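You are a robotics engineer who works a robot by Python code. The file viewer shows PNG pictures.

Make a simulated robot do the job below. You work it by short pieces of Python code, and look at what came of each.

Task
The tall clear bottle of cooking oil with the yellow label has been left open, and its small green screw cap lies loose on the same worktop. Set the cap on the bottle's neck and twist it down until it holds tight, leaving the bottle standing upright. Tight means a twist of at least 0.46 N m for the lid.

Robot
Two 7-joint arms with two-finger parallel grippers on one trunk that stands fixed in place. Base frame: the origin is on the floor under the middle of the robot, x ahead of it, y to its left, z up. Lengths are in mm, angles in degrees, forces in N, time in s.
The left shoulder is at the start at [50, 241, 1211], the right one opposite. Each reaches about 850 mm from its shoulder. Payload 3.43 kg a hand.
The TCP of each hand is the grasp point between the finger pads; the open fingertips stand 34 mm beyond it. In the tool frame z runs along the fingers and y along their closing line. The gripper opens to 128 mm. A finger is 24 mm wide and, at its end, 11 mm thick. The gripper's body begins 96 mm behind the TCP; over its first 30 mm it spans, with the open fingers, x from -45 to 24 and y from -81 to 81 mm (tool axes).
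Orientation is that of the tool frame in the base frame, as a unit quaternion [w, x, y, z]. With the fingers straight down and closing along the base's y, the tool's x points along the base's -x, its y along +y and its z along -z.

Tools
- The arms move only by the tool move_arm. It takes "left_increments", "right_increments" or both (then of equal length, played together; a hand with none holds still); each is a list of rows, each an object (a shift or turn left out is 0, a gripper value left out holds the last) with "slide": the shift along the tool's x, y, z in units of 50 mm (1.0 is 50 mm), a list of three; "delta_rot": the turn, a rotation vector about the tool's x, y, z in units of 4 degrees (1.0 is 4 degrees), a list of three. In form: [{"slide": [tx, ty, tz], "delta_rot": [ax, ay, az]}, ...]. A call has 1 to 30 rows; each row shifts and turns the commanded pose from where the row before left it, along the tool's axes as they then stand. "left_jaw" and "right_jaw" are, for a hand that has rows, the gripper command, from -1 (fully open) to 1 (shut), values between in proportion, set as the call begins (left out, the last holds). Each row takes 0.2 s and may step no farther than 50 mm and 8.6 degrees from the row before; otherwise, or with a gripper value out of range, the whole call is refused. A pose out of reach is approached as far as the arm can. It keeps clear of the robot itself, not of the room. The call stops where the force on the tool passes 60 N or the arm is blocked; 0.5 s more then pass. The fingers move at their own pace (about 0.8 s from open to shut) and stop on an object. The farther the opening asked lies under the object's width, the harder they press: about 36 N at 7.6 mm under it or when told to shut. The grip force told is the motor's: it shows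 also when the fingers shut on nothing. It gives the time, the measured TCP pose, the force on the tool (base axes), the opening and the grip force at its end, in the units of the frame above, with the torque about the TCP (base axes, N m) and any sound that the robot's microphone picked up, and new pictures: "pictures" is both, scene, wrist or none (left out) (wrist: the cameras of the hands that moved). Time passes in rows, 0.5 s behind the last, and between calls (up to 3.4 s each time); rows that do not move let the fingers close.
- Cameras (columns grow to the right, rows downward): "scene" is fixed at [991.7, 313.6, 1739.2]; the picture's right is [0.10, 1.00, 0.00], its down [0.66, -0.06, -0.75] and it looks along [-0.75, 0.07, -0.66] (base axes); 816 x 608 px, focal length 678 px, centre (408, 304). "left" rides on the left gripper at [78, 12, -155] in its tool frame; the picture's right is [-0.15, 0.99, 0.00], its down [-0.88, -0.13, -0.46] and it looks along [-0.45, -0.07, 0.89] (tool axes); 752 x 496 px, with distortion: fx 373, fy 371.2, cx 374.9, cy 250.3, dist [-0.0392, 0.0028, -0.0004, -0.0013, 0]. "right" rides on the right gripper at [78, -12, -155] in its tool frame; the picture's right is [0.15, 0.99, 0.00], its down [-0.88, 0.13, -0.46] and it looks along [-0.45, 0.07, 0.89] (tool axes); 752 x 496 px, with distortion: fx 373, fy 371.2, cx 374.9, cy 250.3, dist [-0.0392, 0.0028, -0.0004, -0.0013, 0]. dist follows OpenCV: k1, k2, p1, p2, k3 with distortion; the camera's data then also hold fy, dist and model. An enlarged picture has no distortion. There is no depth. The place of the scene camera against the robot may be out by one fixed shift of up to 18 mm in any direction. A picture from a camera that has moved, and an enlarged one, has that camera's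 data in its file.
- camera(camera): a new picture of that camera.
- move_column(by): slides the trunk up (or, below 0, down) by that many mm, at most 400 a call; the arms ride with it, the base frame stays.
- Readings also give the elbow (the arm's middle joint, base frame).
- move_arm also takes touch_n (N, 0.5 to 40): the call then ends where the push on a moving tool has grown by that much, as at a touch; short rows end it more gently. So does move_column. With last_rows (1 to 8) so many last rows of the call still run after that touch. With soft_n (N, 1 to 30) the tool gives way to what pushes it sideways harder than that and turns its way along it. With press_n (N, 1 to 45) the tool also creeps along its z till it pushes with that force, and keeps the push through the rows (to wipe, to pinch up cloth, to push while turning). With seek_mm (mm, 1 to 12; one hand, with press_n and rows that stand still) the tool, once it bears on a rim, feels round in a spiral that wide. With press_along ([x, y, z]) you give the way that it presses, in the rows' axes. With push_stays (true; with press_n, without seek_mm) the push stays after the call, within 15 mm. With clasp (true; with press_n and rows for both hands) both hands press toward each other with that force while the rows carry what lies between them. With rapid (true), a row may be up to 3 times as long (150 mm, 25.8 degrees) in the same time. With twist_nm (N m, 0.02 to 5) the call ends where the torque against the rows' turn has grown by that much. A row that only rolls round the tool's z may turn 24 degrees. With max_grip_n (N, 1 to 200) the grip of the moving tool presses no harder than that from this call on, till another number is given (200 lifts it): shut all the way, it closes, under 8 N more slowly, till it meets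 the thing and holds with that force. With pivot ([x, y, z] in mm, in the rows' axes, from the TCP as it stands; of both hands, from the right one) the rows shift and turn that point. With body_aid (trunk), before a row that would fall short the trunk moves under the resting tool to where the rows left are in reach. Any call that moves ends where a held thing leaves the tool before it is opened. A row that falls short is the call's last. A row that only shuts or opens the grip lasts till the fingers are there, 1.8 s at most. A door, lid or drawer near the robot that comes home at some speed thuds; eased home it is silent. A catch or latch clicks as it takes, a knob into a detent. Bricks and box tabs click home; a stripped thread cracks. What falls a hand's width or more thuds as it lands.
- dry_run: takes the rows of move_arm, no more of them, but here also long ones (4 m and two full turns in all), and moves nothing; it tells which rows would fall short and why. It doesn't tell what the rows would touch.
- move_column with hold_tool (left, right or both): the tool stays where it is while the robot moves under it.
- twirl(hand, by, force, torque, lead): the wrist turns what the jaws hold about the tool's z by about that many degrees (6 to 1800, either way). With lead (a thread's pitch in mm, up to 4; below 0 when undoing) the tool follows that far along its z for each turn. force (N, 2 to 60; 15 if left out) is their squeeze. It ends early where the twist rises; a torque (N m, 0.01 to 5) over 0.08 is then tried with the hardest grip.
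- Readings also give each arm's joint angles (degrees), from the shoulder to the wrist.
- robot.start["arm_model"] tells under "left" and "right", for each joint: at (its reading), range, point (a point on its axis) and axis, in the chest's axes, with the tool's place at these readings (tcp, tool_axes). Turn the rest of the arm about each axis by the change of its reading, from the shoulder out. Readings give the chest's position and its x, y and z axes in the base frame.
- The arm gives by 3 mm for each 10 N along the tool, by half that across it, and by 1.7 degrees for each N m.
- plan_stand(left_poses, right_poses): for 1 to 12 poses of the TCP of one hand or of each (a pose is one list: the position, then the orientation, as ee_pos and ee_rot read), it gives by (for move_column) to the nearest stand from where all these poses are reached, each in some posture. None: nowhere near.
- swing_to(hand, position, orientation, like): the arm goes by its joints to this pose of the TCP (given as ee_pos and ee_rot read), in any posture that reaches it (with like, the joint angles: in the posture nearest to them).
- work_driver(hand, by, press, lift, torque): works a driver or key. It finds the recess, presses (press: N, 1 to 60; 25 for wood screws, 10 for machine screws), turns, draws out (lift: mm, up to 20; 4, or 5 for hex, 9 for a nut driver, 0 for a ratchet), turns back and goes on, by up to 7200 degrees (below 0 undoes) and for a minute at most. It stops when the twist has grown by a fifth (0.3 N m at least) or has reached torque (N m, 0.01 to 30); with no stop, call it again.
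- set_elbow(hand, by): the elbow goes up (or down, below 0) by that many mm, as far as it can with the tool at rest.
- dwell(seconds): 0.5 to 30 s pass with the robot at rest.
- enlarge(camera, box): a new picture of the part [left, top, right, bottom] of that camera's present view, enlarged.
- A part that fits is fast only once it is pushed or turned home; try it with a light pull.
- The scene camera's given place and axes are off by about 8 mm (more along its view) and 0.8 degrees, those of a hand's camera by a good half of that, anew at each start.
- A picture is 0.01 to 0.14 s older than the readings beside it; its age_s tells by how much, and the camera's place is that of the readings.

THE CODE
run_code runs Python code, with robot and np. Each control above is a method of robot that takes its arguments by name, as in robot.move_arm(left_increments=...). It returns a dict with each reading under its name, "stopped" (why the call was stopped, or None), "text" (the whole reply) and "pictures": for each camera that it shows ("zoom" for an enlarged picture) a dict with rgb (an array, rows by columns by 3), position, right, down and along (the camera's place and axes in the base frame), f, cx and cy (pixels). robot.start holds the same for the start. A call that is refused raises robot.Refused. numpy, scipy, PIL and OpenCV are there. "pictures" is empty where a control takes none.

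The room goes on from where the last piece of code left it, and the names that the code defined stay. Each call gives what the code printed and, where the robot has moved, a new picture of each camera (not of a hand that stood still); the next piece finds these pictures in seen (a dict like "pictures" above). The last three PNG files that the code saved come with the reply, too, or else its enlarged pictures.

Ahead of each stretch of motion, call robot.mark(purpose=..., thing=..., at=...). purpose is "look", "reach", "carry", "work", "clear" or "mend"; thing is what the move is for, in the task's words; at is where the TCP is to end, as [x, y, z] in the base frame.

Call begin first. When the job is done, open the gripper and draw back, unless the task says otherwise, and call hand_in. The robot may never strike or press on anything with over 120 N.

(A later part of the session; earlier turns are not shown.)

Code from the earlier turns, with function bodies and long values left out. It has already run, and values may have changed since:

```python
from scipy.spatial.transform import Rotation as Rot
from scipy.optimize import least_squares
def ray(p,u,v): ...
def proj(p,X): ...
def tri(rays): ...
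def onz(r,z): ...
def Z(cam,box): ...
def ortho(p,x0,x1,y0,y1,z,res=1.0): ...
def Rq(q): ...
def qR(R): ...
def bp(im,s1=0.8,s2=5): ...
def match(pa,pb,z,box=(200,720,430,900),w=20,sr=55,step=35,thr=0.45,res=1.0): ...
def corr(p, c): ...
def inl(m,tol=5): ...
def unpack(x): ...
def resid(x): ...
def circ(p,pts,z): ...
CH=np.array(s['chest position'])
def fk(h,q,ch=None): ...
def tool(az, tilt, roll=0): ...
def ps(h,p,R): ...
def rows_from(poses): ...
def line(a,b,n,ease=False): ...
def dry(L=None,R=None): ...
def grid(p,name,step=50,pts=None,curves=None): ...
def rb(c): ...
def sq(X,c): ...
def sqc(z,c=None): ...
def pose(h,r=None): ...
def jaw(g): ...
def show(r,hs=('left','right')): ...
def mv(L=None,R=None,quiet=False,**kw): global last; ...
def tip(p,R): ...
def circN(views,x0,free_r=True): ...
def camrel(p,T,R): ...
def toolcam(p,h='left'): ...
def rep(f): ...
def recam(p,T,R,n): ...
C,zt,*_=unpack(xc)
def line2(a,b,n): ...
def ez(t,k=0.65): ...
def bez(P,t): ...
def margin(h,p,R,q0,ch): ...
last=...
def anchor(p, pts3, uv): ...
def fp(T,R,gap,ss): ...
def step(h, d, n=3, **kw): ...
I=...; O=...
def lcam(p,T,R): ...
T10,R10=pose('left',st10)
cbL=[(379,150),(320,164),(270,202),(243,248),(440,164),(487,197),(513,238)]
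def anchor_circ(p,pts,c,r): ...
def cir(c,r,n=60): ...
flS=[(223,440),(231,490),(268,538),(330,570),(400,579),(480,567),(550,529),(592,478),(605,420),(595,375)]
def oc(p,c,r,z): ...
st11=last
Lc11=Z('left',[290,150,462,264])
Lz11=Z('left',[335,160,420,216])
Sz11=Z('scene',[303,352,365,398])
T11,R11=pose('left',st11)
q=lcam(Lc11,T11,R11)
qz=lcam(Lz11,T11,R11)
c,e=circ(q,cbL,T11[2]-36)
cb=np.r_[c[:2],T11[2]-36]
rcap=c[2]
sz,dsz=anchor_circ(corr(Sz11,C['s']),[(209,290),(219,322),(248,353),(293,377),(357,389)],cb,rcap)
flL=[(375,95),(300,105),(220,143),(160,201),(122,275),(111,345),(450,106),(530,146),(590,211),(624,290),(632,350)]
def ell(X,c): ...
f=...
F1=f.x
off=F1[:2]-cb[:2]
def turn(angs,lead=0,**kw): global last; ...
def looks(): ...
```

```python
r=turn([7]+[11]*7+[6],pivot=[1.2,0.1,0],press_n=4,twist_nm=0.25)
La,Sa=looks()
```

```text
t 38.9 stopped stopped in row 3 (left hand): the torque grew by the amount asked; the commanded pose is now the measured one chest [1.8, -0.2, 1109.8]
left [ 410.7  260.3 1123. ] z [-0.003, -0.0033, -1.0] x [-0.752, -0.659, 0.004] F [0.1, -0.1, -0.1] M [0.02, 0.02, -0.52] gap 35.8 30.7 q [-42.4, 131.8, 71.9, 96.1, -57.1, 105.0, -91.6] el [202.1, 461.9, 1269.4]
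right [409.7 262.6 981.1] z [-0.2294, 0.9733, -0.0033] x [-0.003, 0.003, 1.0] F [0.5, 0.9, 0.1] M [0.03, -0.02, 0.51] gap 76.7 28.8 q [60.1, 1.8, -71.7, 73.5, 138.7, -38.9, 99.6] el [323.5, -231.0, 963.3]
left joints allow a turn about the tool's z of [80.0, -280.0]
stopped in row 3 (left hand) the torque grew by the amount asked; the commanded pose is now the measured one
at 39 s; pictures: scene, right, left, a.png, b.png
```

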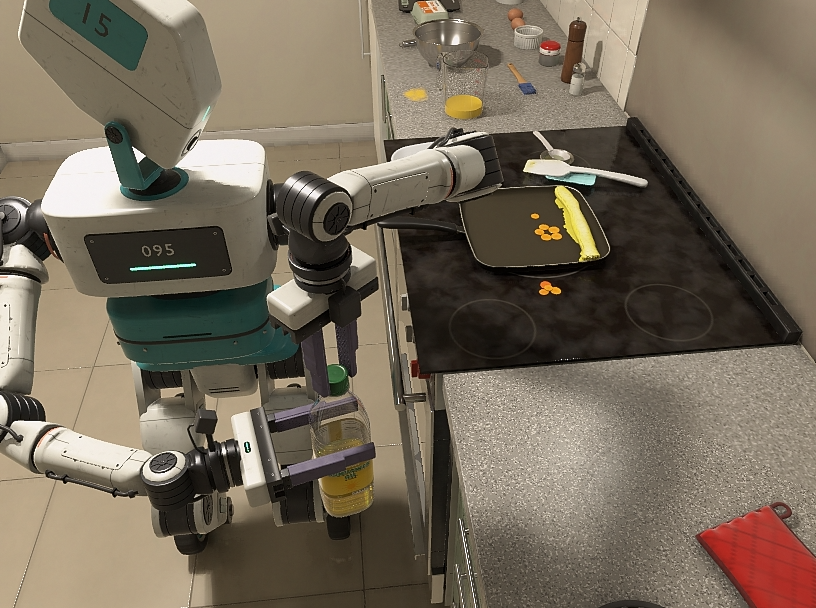

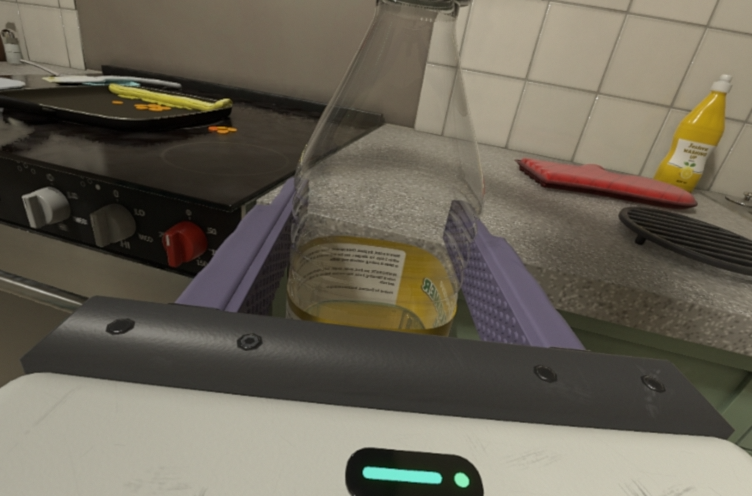

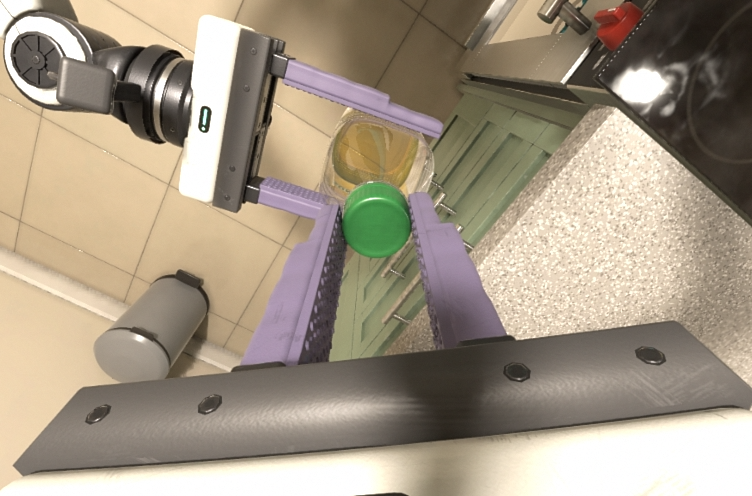

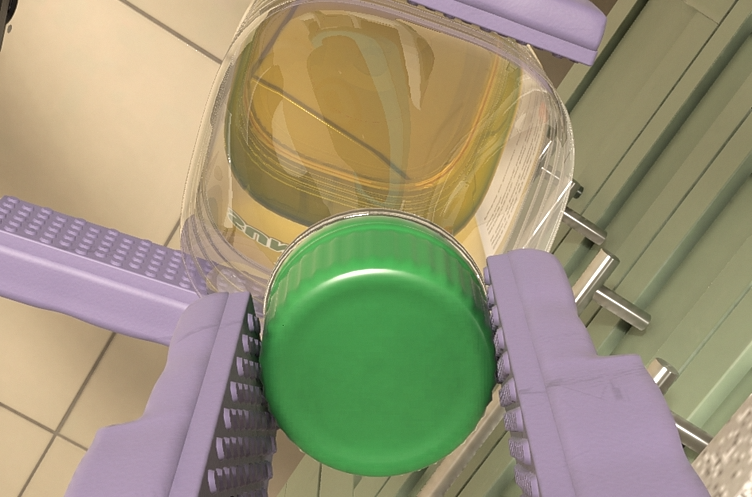

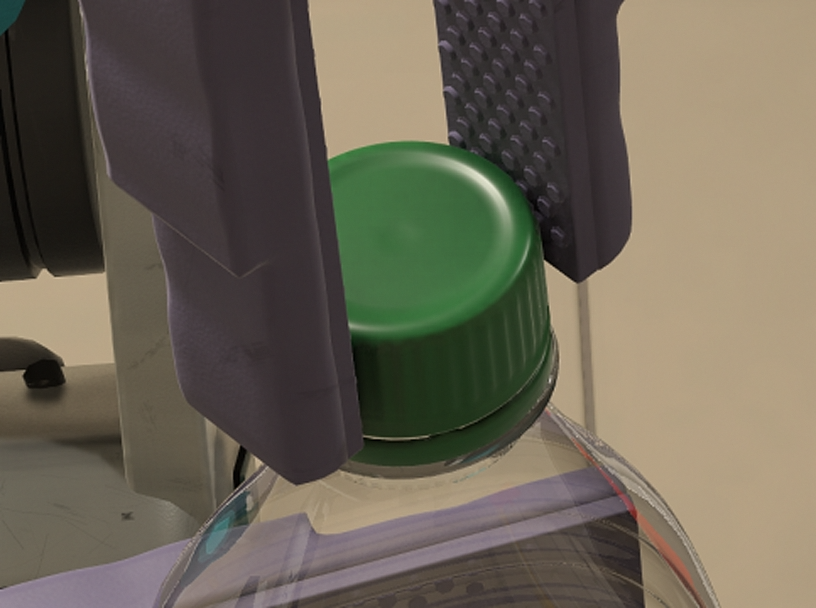

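```python
print(last['text'])
for k in range(8):
    m=(last['left_ft_torque'][2]-last['right_ft_torque'][2])/2
    if m>0.56: break
    r=turn([3 if m<-0.2 else 2 if m<0.35 else 1.2],pivot=[1.2,0.1,0])
    if r['stopped']: break
La,Sa=looks()
```

```text
time_s: 38.9
left_ee_pos: [410.7, 260.3, 1123.0]
left_ee_rot: [-0.002, -0.352, 0.936, -0.001]
left_contact_force: [0.1, -0.1, -0.1]
left_ft_torque: [0.02, 0.02, -0.52]
left_finger_gap: 35.8
left_grip_force: 30.7
left_joint angles: [-42.4, 131.8, 71.9, 96.1, -57.1, 105.0, -91.6]
left_elbow: [202.1, 461.9, 1269.4]
right_ee_pos: [409.7, 262.6, 981.1]
right_ee_rot: [-0.553, 0.439, 0.556, 0.439]
right_contact_force: [0.5, 0.9, 0.1]
right_ft_torque: [0.03, -0.02, 0.51]
right_finger_gap: 76.7
right_grip_force: 28.8
right_joint angles: [60.1, 1.8, -71.7, 73.5, 138.7, -38.9, 99.6]
right_elbow: [323.5, -231.0, 963.3]
left joints allow a turn about the tool's z of: [80.0, -280.0]
trunk travel left (down, up): [-282.0, 119.0]
chest position: [1.8, -0.2, 1109.8]
chest axes: [[1.0, 0.0, -0.0005], [0.0, 1.0, -0.0004], [0.0005, 0.0004, 1.0]]
stopped in row 3 (left hand): the torque grew by the amount asked; the commanded pose is now the measured one
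t 39.5 stopped None chest [1.6, -0.4, 1109.8]
left [ 411.   259.8 1122.9] z [-0.0019, -0.0007, -1.0] x [-0.766, -0.643, 0.002] F [0.7, 0.9, -1.6] M [0.03, -0.02, 0.04] gap 35.8 30.4 q [-42.4, 131.9, 71.9, 96.0, -57.2, 105.0, -92.7] el [204.4, 461.6, 1272.0]
right [410.2 262.5 981. ] z [-0.2128, 0.9771, -0.0006] x [-0.006, -0.001, 1.0] F [0.8, -0.3, 0.0] M [0.03, 0.04, -0.04] gap 76.7 28.8 q [59.8, 2.3, -72.0, 74.6, 138.3, -37.2, 99.9] el [321.6, -237.0, 959.9]
left joints allow a turn about the tool's z of [80.0, -280.0]
t 40.2 stopped None chest [1.7, -0.3, 1109.7]
left [ 410.8  260.4 1122.4] z [0.0, 0.0, -1.0] x [-0.783, -0.622, 0.0] F [1.5, 1.0, -1.5] M [0.04, -0.04, 0.46] gap 35.8 30.6 q [-40.7, 132.3, 69.4, 96.2, -56.3, 103.9, -94.9] el [201.1, 456.7, 1273.4]
right [410.7 262.3 980.2] z [-0.2009, 0.9796, -0.0026] x [-0.006, 0.001, 1.0] F [-0.5, -0.7, -0.3] M [0.13, -0.05, -0.5] gap 76.7 28.8 q [59.7, 2.6, -72.2, 75.4, 137.9, -36.0, 100.3] el [320.9, -233.0, 958.8]
left joints allow a turn about the tool's z of [80.0, -280.0]
t 40.6 stopped None chest [1.6, -0.3, 1109.7]
left [ 410.5  260.6 1122.7] z [0.0019, 0.0006, -1.0] x [-0.793, -0.61, -0.002] F [1.3, 0.3, -2.4] M [-0.04, -0.03, 0.52] gap 35.8 30.4 q [-40.7, 132.2, 69.5, 96.3, -56.4, 103.9, -95.9] el [201.0, 460.8, 1272.1]
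right [410.6 262.5 980.6] z [-0.202, 0.9794, -0.0017] x [-0.007, 0.0, 1.0] F [-1.1, -0.4, 0.7] M [0.08, -0.1, -0.58] gap 76.7 28.9 q [59.8, 2.6, -72.3, 75.5, 137.9, -35.9, 100.3] el [319.9, -234.2, 957.3]
left joints allow a turn about the tool's z of [80.0, -280.0]
t 41.2 stopped None chest [1.6, -0.4, 1109.7]
left [ 410.6  260.7 1121.5] z [0.0, 0.0, -1.0] x [-0.804, -0.594, 0.0] F [0.5, 0.6, -2.6] M [-0.03, 0.0, 0.57] gap 35.8 31.5 q [-40.8, 132.2, 69.7, 96.1, -56.4, 104.0, -97.0] el [201.0, 460.8, 1272.1]
right [411.1 261.1 981.6] z [-0.1999, 0.9798, -0.0035] x [-0.005, 0.002, 1.0] F [-0.2, 0.6, -0.2] M [0.04, -0.04, -0.61] gap 76.7 28.7 q [60.0, 2.7, -72.4, 75.6, 137.8, -35.7, 100.6] el [320.2, -237.0, 960.7]
left joints allow a turn about the tool's z of [80.0, -280.0]
at 41 s; pictures: scene, right, left, a.png, b.png
```

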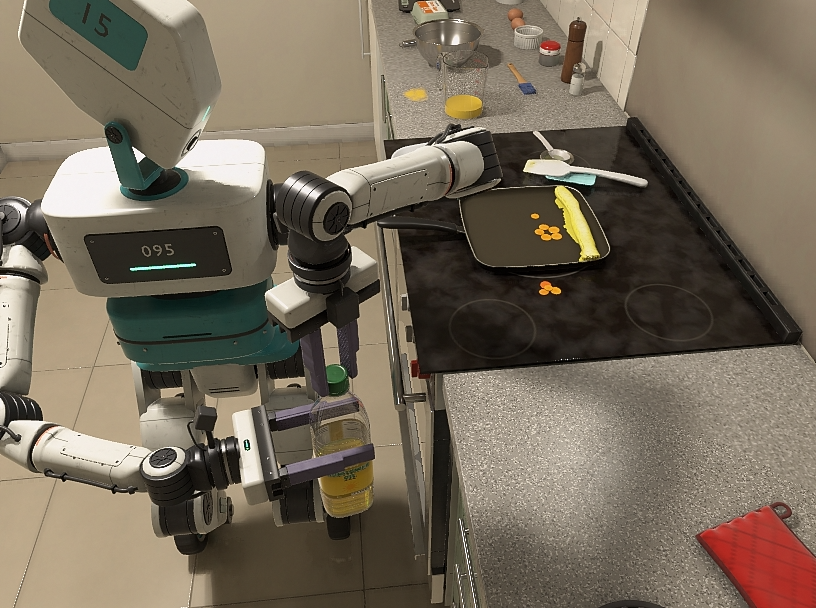

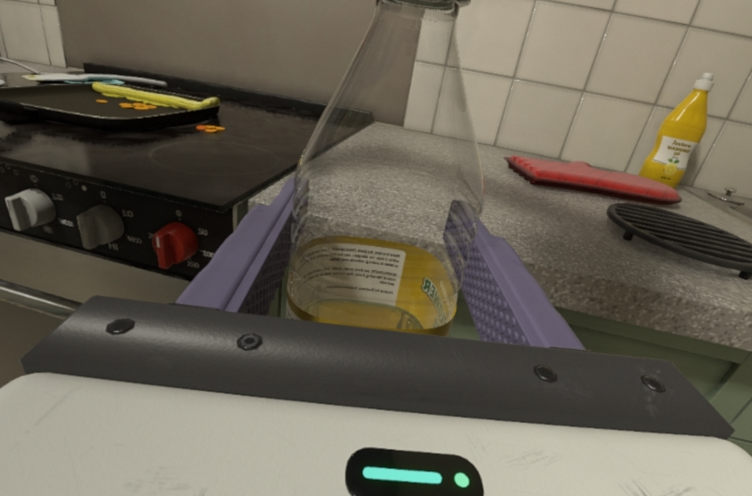

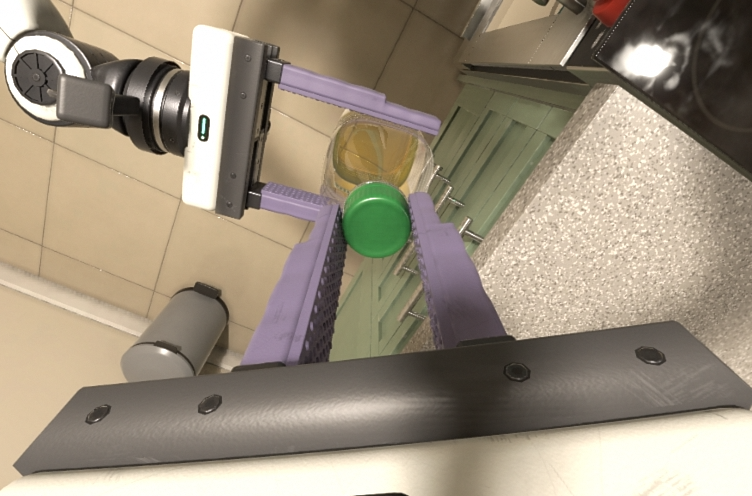

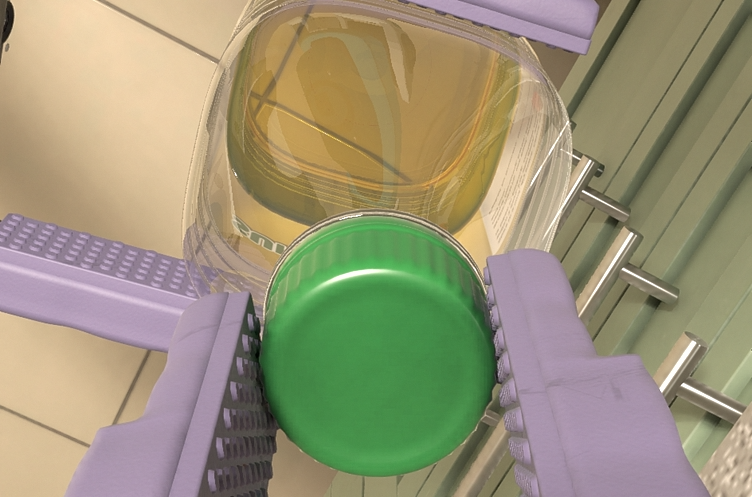

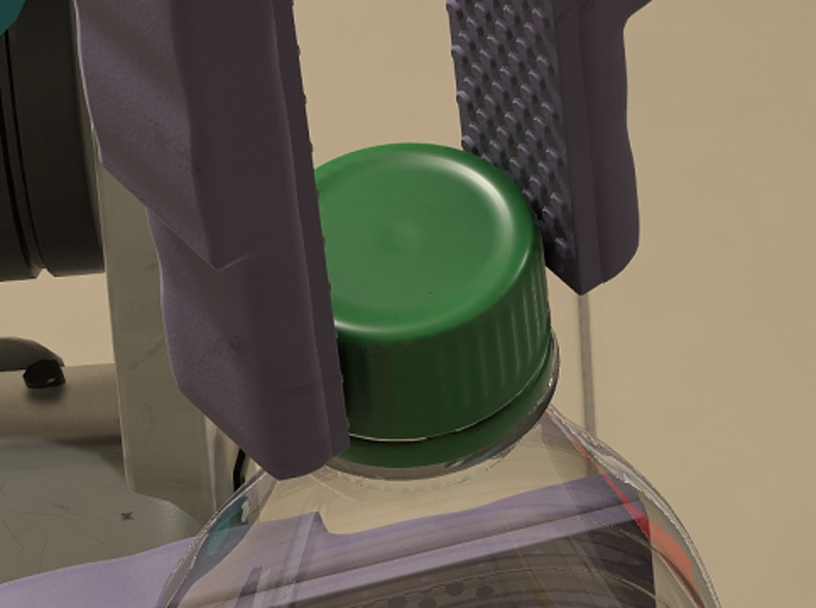

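```python
st13=last;T13,R13=pose('left',st13)
Lz13=Z('left',[335,160,420,216]);Sz13=Z('scene',[305,358,367,404]);Rz13=Z('right',[360,0,470,60])
_=grid(Lz13,'a.png');_=grid(Sz13,'b.png');_=grid(Rz13,'c.png',0)
```

```text
at 41 s; pictures: a.png, b.png, c.png
```

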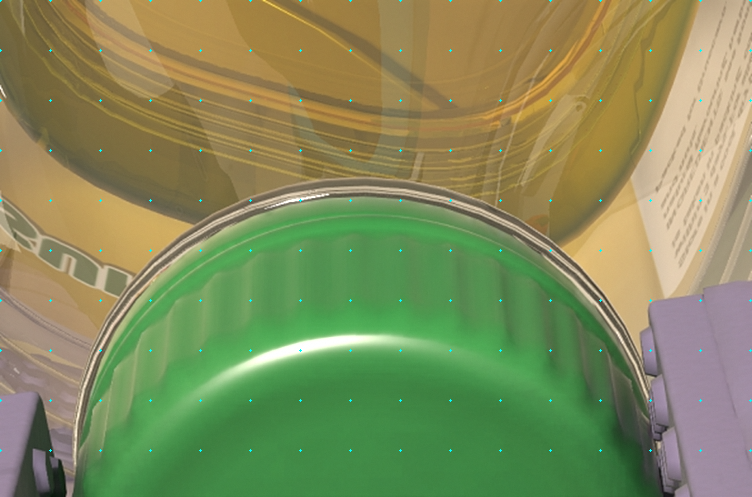

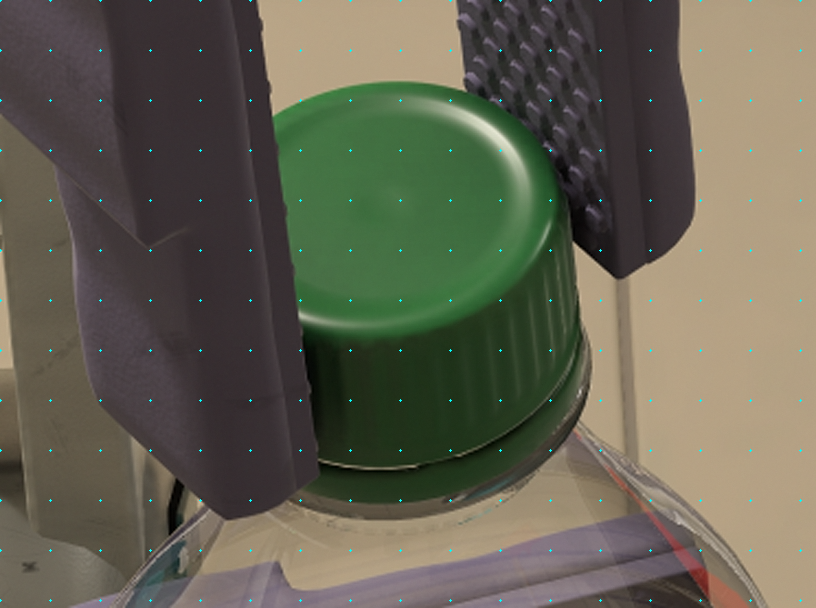

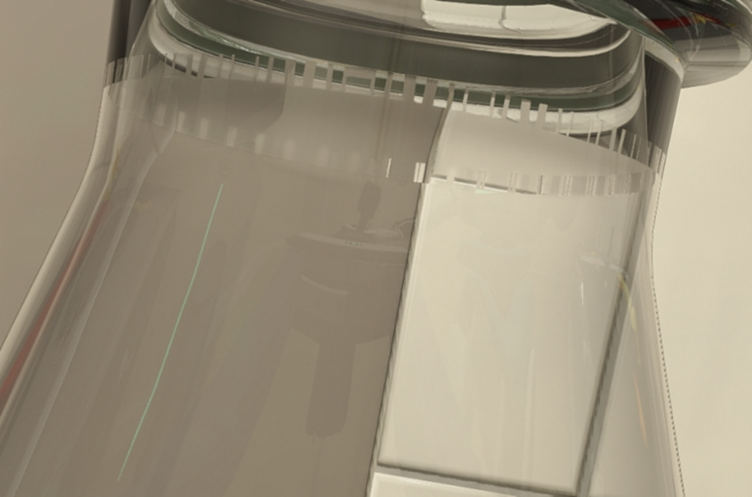

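```python
r=turn([1.5,0,0,0],pivot=[1.2,0.1,0])
st14=last;T14,R14=pose('left',st14);xx=R14.apply([-1,0,0]);yaw14=np.degrees(np.arctan2(xx[1],xx[0]));print(yaw14)
for xy in ((343,713),(350,712),(340,710),(335,718)):
    for dy in (15,20,24):
        print(xy,round(np.hypot(xy[0]-346.7,xy[1]-738.4)),dy,margin('left',np.array([xy[0]+1,xy[1]+1,1208.]),tool(yaw14+dy,0),[-15,125,20,40,-70,105,-160],CH+[0,0,18]))
```

```text
t 42.2 stopped None chest [1.6, -0.3, 1109.7]
left [ 410.4  260.4 1121.7] z [0.0031, -0.0032, -1.0] x [-0.825, -0.566, -0.001] F [1.1, -0.1, -1.0] M [0.0, -0.09, 0.6] gap 35.8 31.0 q [-40.9, 132.1, 69.9, 96.3, -56.5, 104.0, -98.9] el [200.0, 460.5, 1271.1]
right [410.9 261.  981.8] z [-0.1979, 0.9802, -0.0015] x [-0.005, 0.0, 1.0] F [-1.5, 0.6, 0.5] M [0.08, -0.06, -0.63] gap 76.7 28.9 q [59.9, 2.8, -72.3, 75.7, 137.8, -35.6, 100.6] el [320.2, -237.0, 960.7]
left joints allow a turn about the tool's z of [70.0, -280.0]
34.44149057918508
(343, 713) 26 15 (array([ -38.7,  114. ,   53.3,   31.9,  -90. ,  112. , -171.2,    0.8]), 0.0)
(343, 713) 26 20 (array([ -34.4,  115.7,   40.4,   31.9,  -81.2,  109.4, -166.4,    5.6]), 0.0)
(343, 713) 26 24 (array([ -30.6,  118.4,   25.8,   31.8,  -70.2,  106.2, -163.2,    8.8]), 0.0)
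(350, 712) 27 15 (array([ -41.4,  115.5,   55.4,   29.3,  -90. ,  111.7, -171.9,    0.1]), 0.0)
(350, 712) 27 20 (array([ -38.5,  116.5,   46.3,   29.3,  -83.6,  110. , -167. ,    5. ]), 0.0)
(350, 712) 27 24 (array([ -34.3,  119.1,   30. ,   29.3,  -71.4,  106.8, -163.8,    8.2]), 0.0)
(340, 710) 29 15 (array([ -36.3,  112.7,   51.8,   35.1,  -90. ,  112.3, -169.5,    2.5]), 0.0)
(340, 710) 29 20 (array([ -29.5,  115.8,   32. ,   35.1,  -76.7,  108. , -165. ,    7. ]), 0.0)
(340, 710) 29 24 (array([ -26.6,  118.5,   19.6,   35.1,  -67.2,  105. , -162. ,   10. ]), 0.0)
(335, 718) 24 15 (array([ -37. ,  113.4,   51.4,   31.8,  -90. ,  112. , -172.2,   -0.2]), 0.0)
(335, 718) 24 20 (array([ -34.1,  114.6,   42.9,   31.8,  -84.2,  110.3, -167.3,    4.7]), 0.0)
(335, 718) 24 24 (array([ -29.8,  117.2,   27.4,   31.8,  -72.8,  107. , -164. ,    8. ]), 0.0)
at 42 s; pictures: scene, right
```

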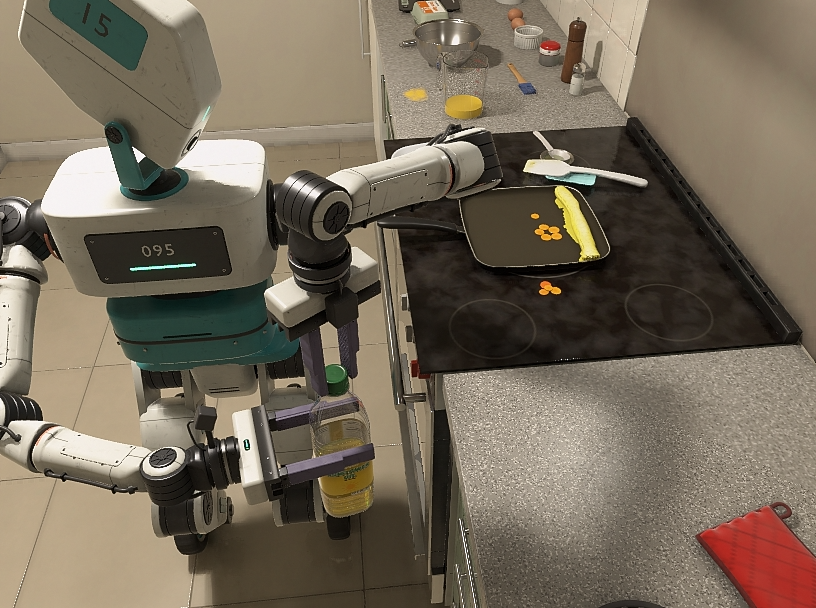

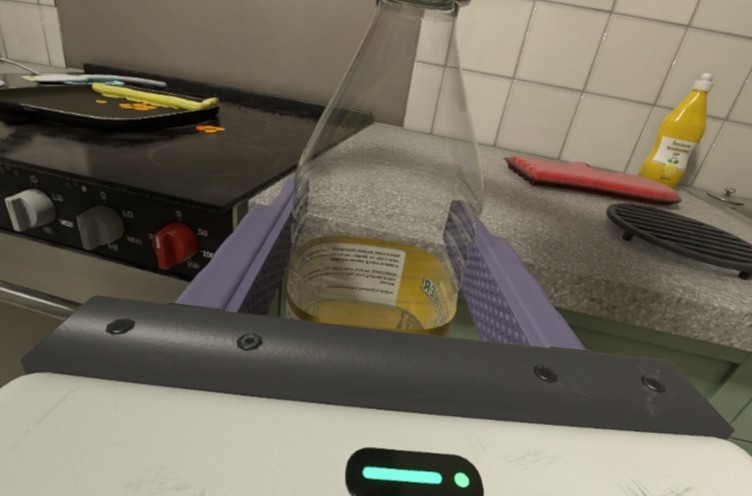

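```python
robot.mark(purpose='carry',thing='bottle of cooking oil',at=[342,713,1204])
last=robot.move_column(by=118);show(last)
st15=last;T15,R15=pose('left',st15)
a=T15;b=np.array([342,713,1210.])
P=[a,a+[-35,170,0],b+[12,-110,22],b]
for dy in (18,21,24):
    path=[(bez(P,k),tool(yaw14+dy*ez(np.clip((k-0.15)/0.85,0,1),0.5),0)) for k in ez(np.linspace(0,1,21),1.0)]
    print(dy,dry(path+[(b-[0,0,9],path[-1][1])]))
```

```text
t 44.2 stopped None chest [-0.3, 1.1, 1228.3]
left [ 411.3  261.4 1239.1] z [-0.0001, -0.0063, -1.0] x [-0.825, -0.566, 0.004] F [1.3, 0.2, -1.3] M [0.05, -0.13, 0.67] gap 35.8 31.1 q [-40.9, 131.9, 69.8, 96.2, -56.5, 103.9, -99.1] el [198.8, 453.7, 1388.9]
right [ 411.1  260.6 1098. ] z [-0.2029, 0.9792, -0.0042] x [-0.002, 0.004, 1.0] F [0.1, -0.4, -2.9] M [-0.02, 0.0, -0.59] gap 76.7 28.4 q [60.0, 2.6, -72.3, 75.2, 137.9, -36.2, 100.5] el [318.0, -235.9, 1077.3]
18 every row is in reach
21 every row is in reach
24 every row is in reach
at 44 s; pictures: scene, right, left
```

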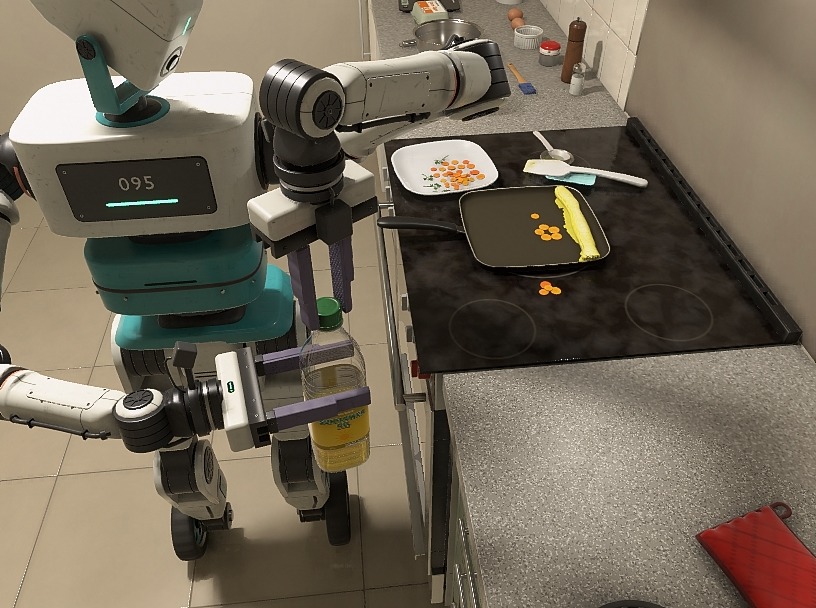

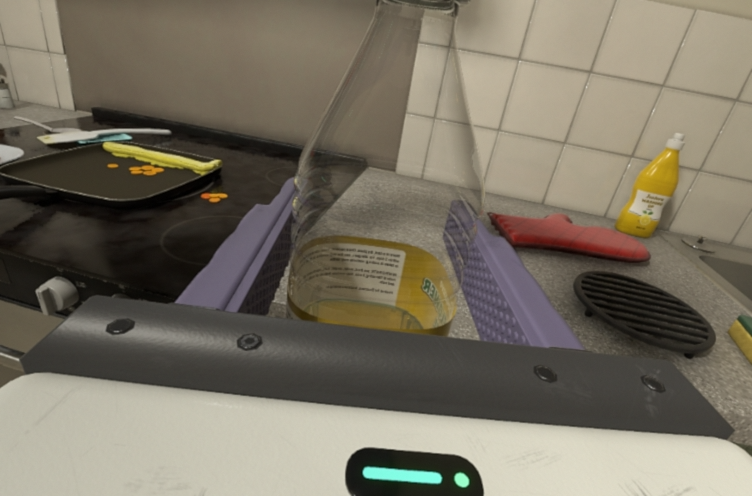

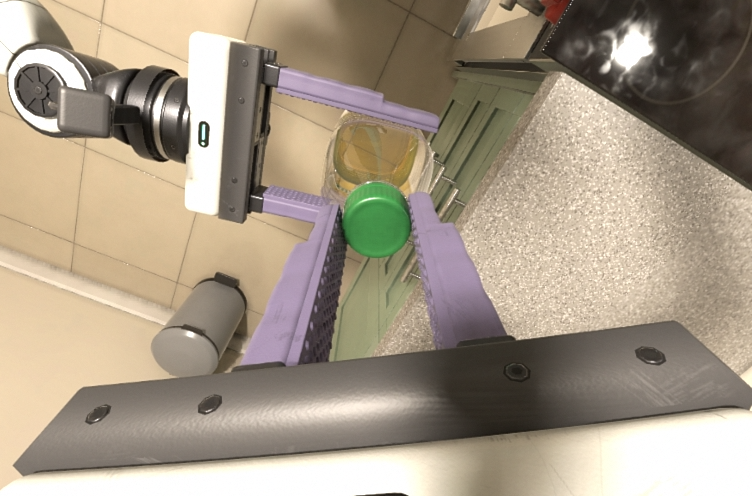

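```python
robot.mark(purpose='work',thing='green screw cap',at=[411,261,1243])
up4=(np.array([0,0,-4.]),I)
r=mv([O,up4,up4,up4,up4])
if r['left_contact_force'][2]<-4.5:
    robot.mark(purpose='clear',thing='bottle of cooking oil',at=[411,261,1100])
    r=mv(R=[O,O],right_jaw=-1)
    Lz16=Z('left',[335,160,420,216]);S16=Z('scene',[210,280,470,480])
```

```text
t 45.2 stopped None chest [-0.5, 1.1, 1228.3]
left [ 411.3  260.3 1241.7] z [0.0031, -0.0032, -1.0] x [-0.828, -0.56, -0.001] F [2.6, -0.6, -8.0] M [-0.03, -0.2, 0.64] gap 35.8 30.8 q [-40.7, 132.2, 69.8, 95.8, -56.3, 104.2, -99.4] el [200.8, 459.8, 1393.1]
right [ 411.8  263.4 1101.3] z [-0.2148, 0.9767, -0.0026] x [-0.006, 0.001, 1.0] F [-2.3, 0.9, 3.1] M [-0.06, -0.04, -0.62] gap 76.7 28.9 q [60.2, 2.2, -71.9, 74.6, 138.2, -37.2, 100.2] el [321.0, -231.3, 1080.4]
left joints allow a turn about the tool's z of [70.0, -280.0]
t 46.8 stopped None chest [-0.4, 1.1, 1228.3]
left [ 410.6  259.3 1242.7] z [-0.0019, -0.0006, -1.0] x [-0.838, -0.546, 0.002] F [0.8, -0.8, -3.6] M [-0.01, 0.01, -0.04] gap 35.8 30.9 q [-40.9, 132.5, 70.0, 95.4, -56.2, 104.6, -100.6] el [201.4, 459.0, 1392.3]
right [ 411.7  263.5 1100.9] z [-0.2089, 0.9779, -0.0028] x [-0.008, 0.001, 1.0] F [-0.3, 0.3, 0.2] M [0.01, 0.04, -0.05] gap 128.1 0.0 q [60.1, 2.2, -71.9, 74.6, 138.0, -37.1, 100.3] el [321.2, -235.5, 1080.0]
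right joints allow a turn about the tool's z of [80.0, -280.0]
at 47 s; pictures: scene, right, left, 175_zoom.png, 176_zoom.png
```

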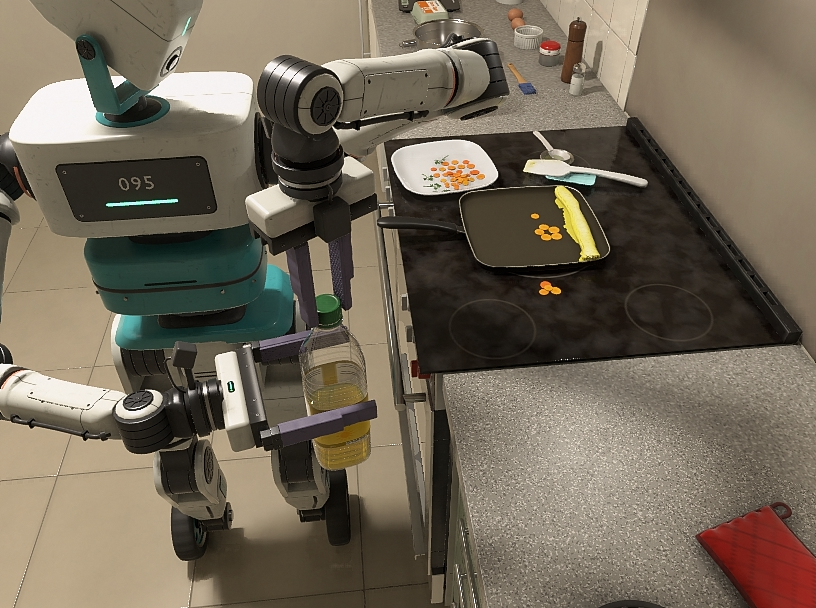

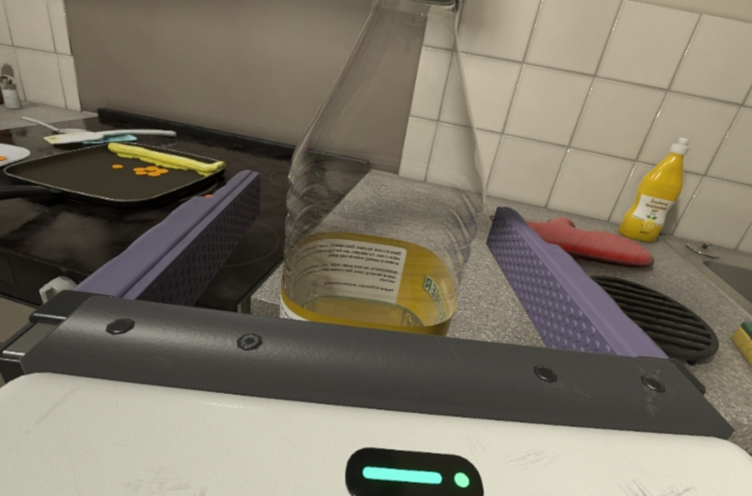

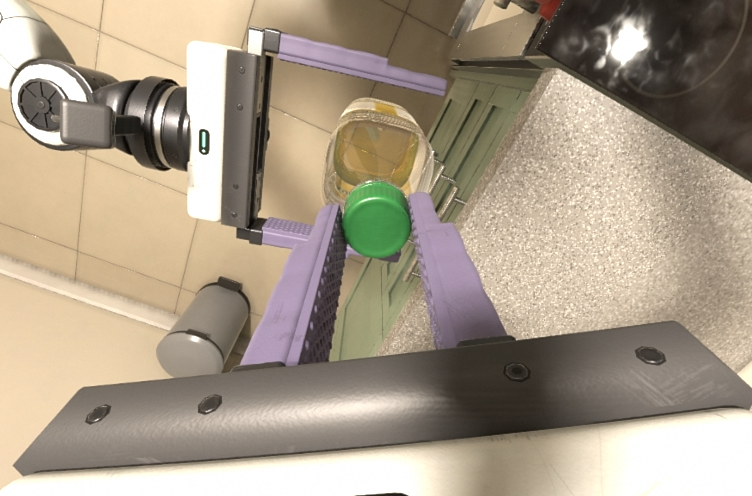

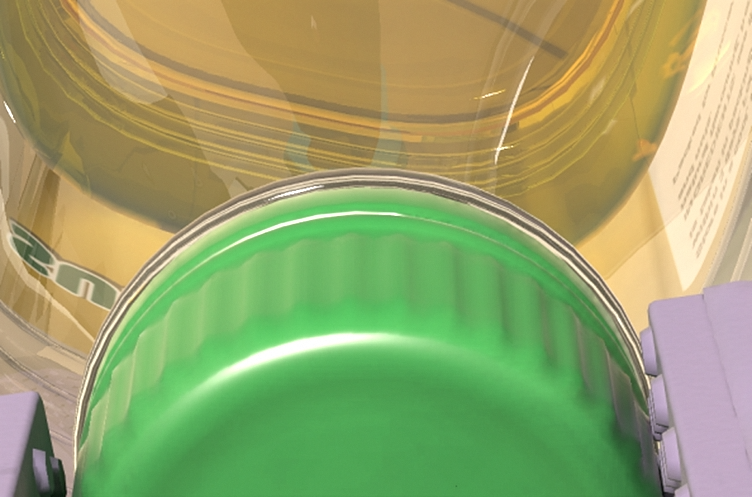

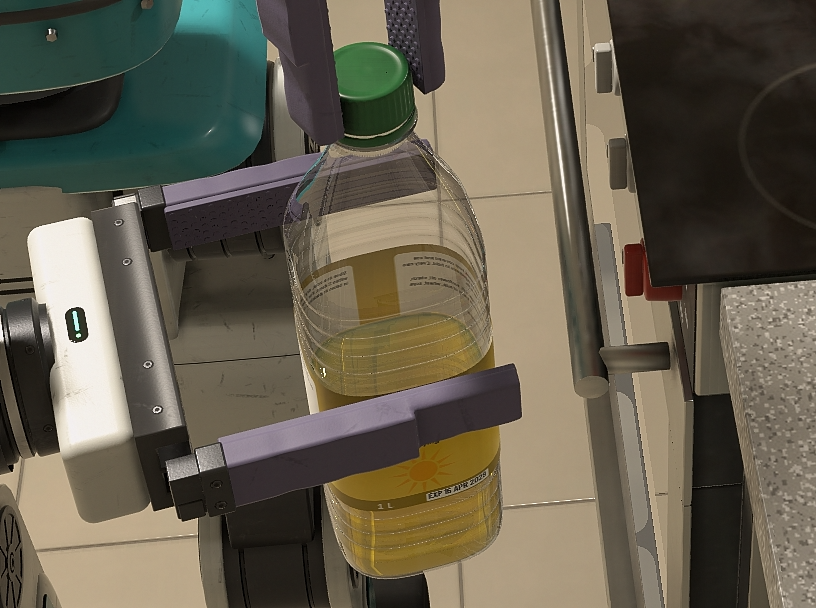

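```python
T16,R16=pose('left');xx=R16.apply([-1,0,0]);yaw16=np.degrees(np.arctan2(xx[1],xx[0]))
a=T16;b=np.array([342,714,1212.])
P=[a,a+[-35,170,0],b+[12,-110,22],b]
path=[(bez(P,k),tool(yaw16+21*ez(np.clip((k-0.15)/0.85,0,1),0.5),0)) for k in ez(np.linspace(0,1,23),1.0)]
Re=path[-1][1]
d=dry(path+[(b-[0,0,11],Re)]);print(yaw16,d)
if 'every row' in d:
    robot.mark(purpose='carry',thing='bottle of cooking oil',at=[342,714,1203])
    r=mv(path)
    T,R=pose('left')
    if r['stopped'] is None and np.degrees(np.arccos(-R.apply([0,0,1])[2]))<1 and np.linalg.norm(T-b)<4:
        r=mv([(b-[0,0,1.8*k],Re) for k in range(10)],touch_n=3.5)
    S17=Z('scene',[540,220,780,440])
```

```text
33.10230477618159 every row is in reach
t 52.3 stopped None chest [-0.4, -0.0, 1228.0]
left [ 340.1  713.8 1213.9] z [-0.0018, -0.0009, -1.0] x [-0.581, -0.814, 0.002] F [0.7, -0.1, -4.3] M [0.04, 0.02, -0.02] gap 35.8 31.2 q [-27.3, 121.4, 13.0, 31.6, -60.5, 104.5, -168.9] el [144.7, 504.0, 1365.1]
right [ 411.8  263.9 1101.2] z [-0.2128, 0.9771, -0.0028] x [-0.008, 0.001, 1.0] F [0.5, 0.6, 0.1] M [-0.05, 0.01, 0.02] gap 128.1 0.0 q [60.2, 2.2, -71.9, 74.6, 138.0, -37.1, 100.4] el [321.2, -235.5, 1080.0]
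left joints allow a turn about the tool's z of [0.0, -350.0]
t 54.2 stopped stopped in row 7 (left hand): the force on the tool changed by as much as was asked; the commanded pose now lies on the row's line, as far along as the tool got chest [-0.5, -0.1, 1228.0]
left [ 340.9  714.8 1205.1] z [-0.0036, -0.0018, -1.0] x [-0.581, -0.814, 0.004] F [0.5, -0.2, -4.5] M [0.03, -0.02, -0.02] gap 35.8 30.9 q [-26.2, 120.4, 12.4, 33.9, -61.0, 103.4, -167.8] el [138.3, 504.8, 1364.6]
right [ 411.8  263.8 1101.1] z [-0.2128, 0.9771, -0.0028] x [-0.008, 0.001, 1.0] F [-0.1, -0.7, -0.3] M [0.03, -0.01, 0.02] gap 128.1 0.0 q [60.2, 2.2, -71.9, 74.6, 138.0, -37.1, 100.4] el [321.2, -235.5, 1080.0]
left joints allow a turn about the tool's z of [0.0, -350.0]
stopped in row 7 (left hand) the force on the tool changed by as much as was asked; the commanded pose now lies on the row's line, as far along as the tool got
at 54 s; pictures: scene, left, 181_zoom.png
```

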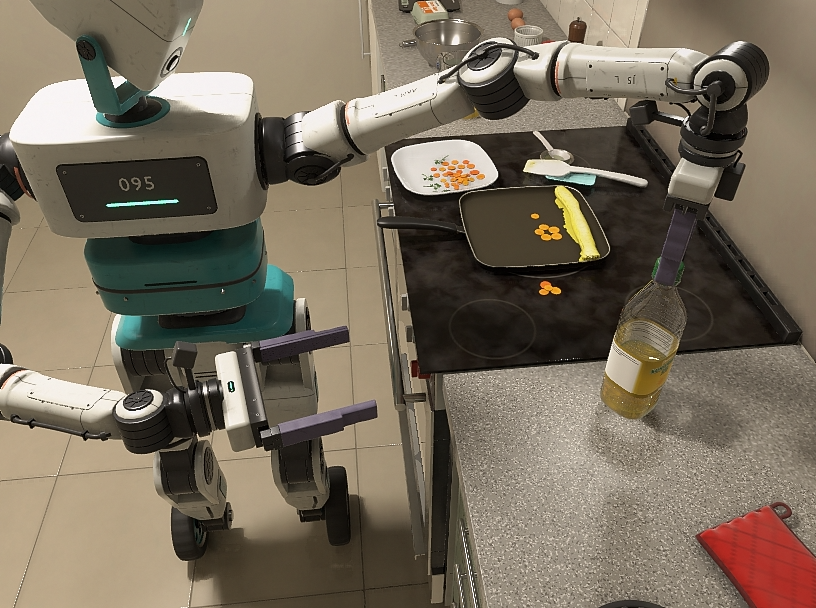

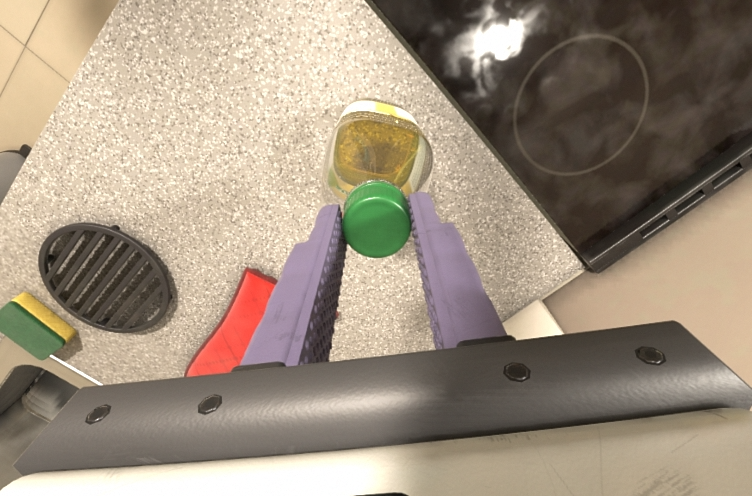

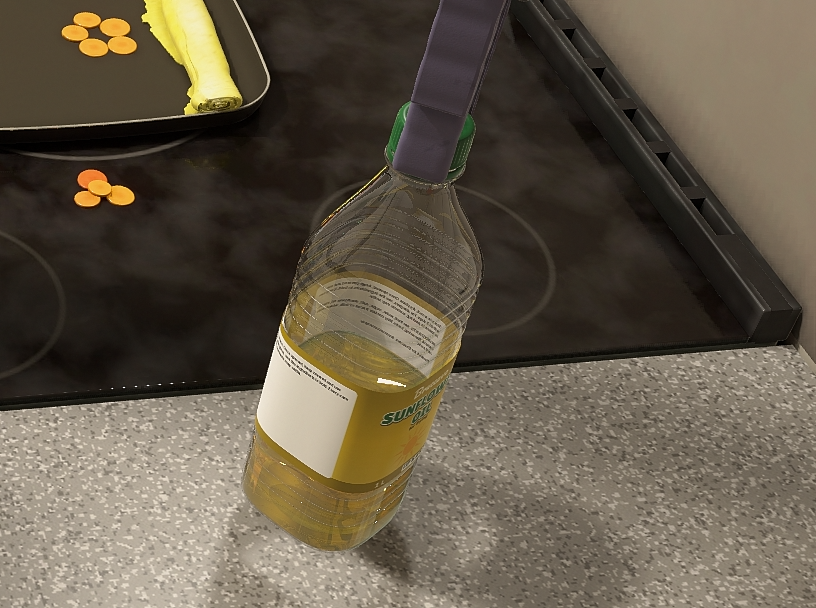

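```python
dn=(np.array([0,0,2.5]),I)
r=mv([O,dn,dn,dn])
```

```text
t 54.9 stopped None chest [-1.1, 0.7, 1228.7]
left [ 338.9  714.6 1205.6] z [0.0, 0.0, -1.0] x [-0.581, -0.814, 0.0] F [0.8, -0.3, 2.4] M [0.06, -0.02, 0.02] gap 35.8 31.0 q [-25.1, 120.1, 12.0, 35.0, -61.4, 103.1, -167.3] el [132.6, 508.0, 1364.0]
right [ 411.7  263.3 1101.4] z [-0.2117, 0.9773, -0.0015] x [-0.005, 0.0, 1.0] F [-0.3, -0.1, -0.3] M [-0.02, -0.04, -0.01] gap 128.1 0.1 q [60.2, 2.2, -71.9, 74.6, 138.0, -37.1, 100.4] el [321.2, -235.5, 1080.0]
left joints allow a turn about the tool's z of [0.0, -350.0]
at 55 s; pictures: scene, right
```

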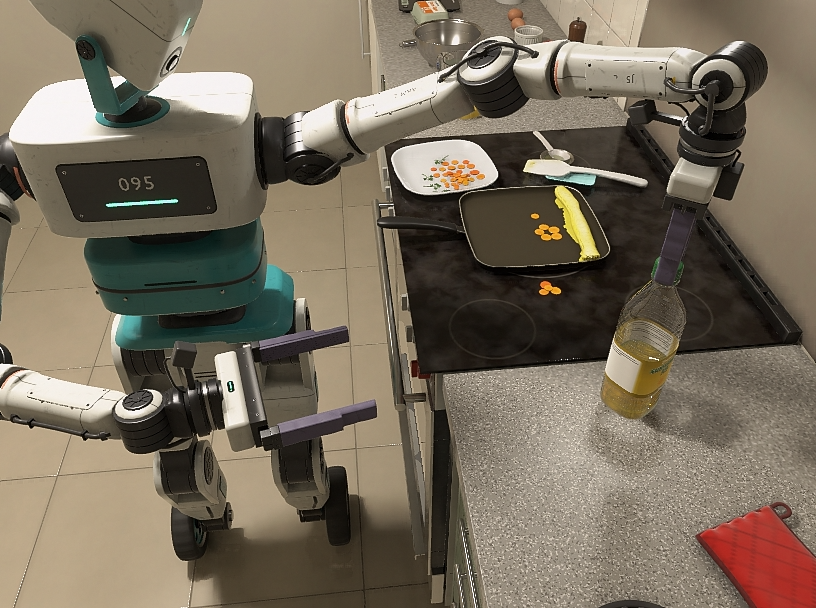

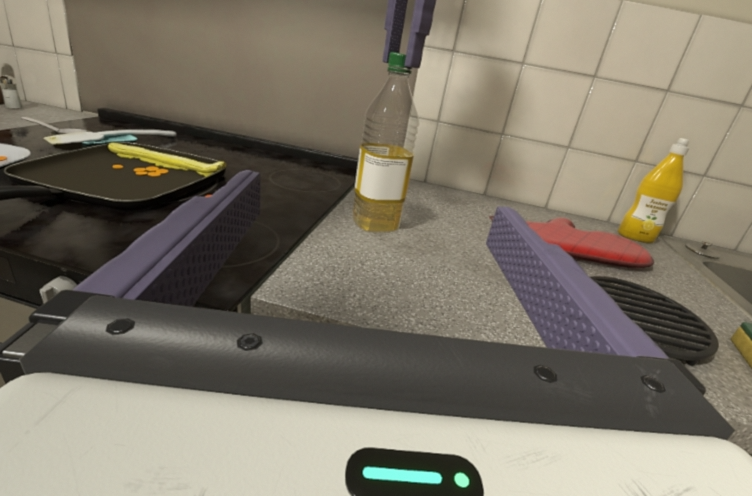

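```python
T,R=pose('left');back=np.array([150,0,-35.])
path=line(O,(back,I),8,True)
d=dry(path);print(d)
if 'every row' in d:
    robot.mark(purpose='clear',thing='bottle of cooking oil',at=[float(v) for v in T+R.apply(back)])
    r=mv([O,O],left_jaw=-1,quiet=True);print(r['left_finger_gap'])
    if r['left_finger_gap']>70: r=mv(path)
    Se=Z('scene',[635,245,705,300]);Re1=Z('right',[365,35,435,85]);Re2=Z('right',[230,30,550,250])
    _=grid(Se,'a.png');_=grid(Re1,'b.png');_=grid(Re2,'c.png',0)
```

```text
every row is in reach
128.0
t 59.7 stopped None chest [-1.3, 0.7, 1228.7]
left [ 252.8  591.2 1238. ] z [0.0018, 0.0009, -1.0] x [-0.581, -0.814, -0.002] F [0.0, 0.5, -0.2] M [-0.02, 0.03, 0.01] gap 128.0 0.0 q [29.6, 126.0, -21.1, 86.1, -59.4, 103.9, -141.4] el [-22.1, 496.0, 1389.1]
right [ 411.5  263.3 1101.5] z [-0.2139, 0.9769, -0.0015] x [-0.005, 0.0, 1.0] F [-0.1, -1.1, 0.7] M [0.0, 0.02, -0.01] gap 128.1 0.1 q [60.2, 2.2, -71.9, 74.6, 138.0, -37.2, 100.4] el [321.2, -235.5, 1080.0]
left joints allow a turn about the tool's z of [30.0, -330.0]
at 60 s; pictures: scene, left, a.png, b.png, c.png
```

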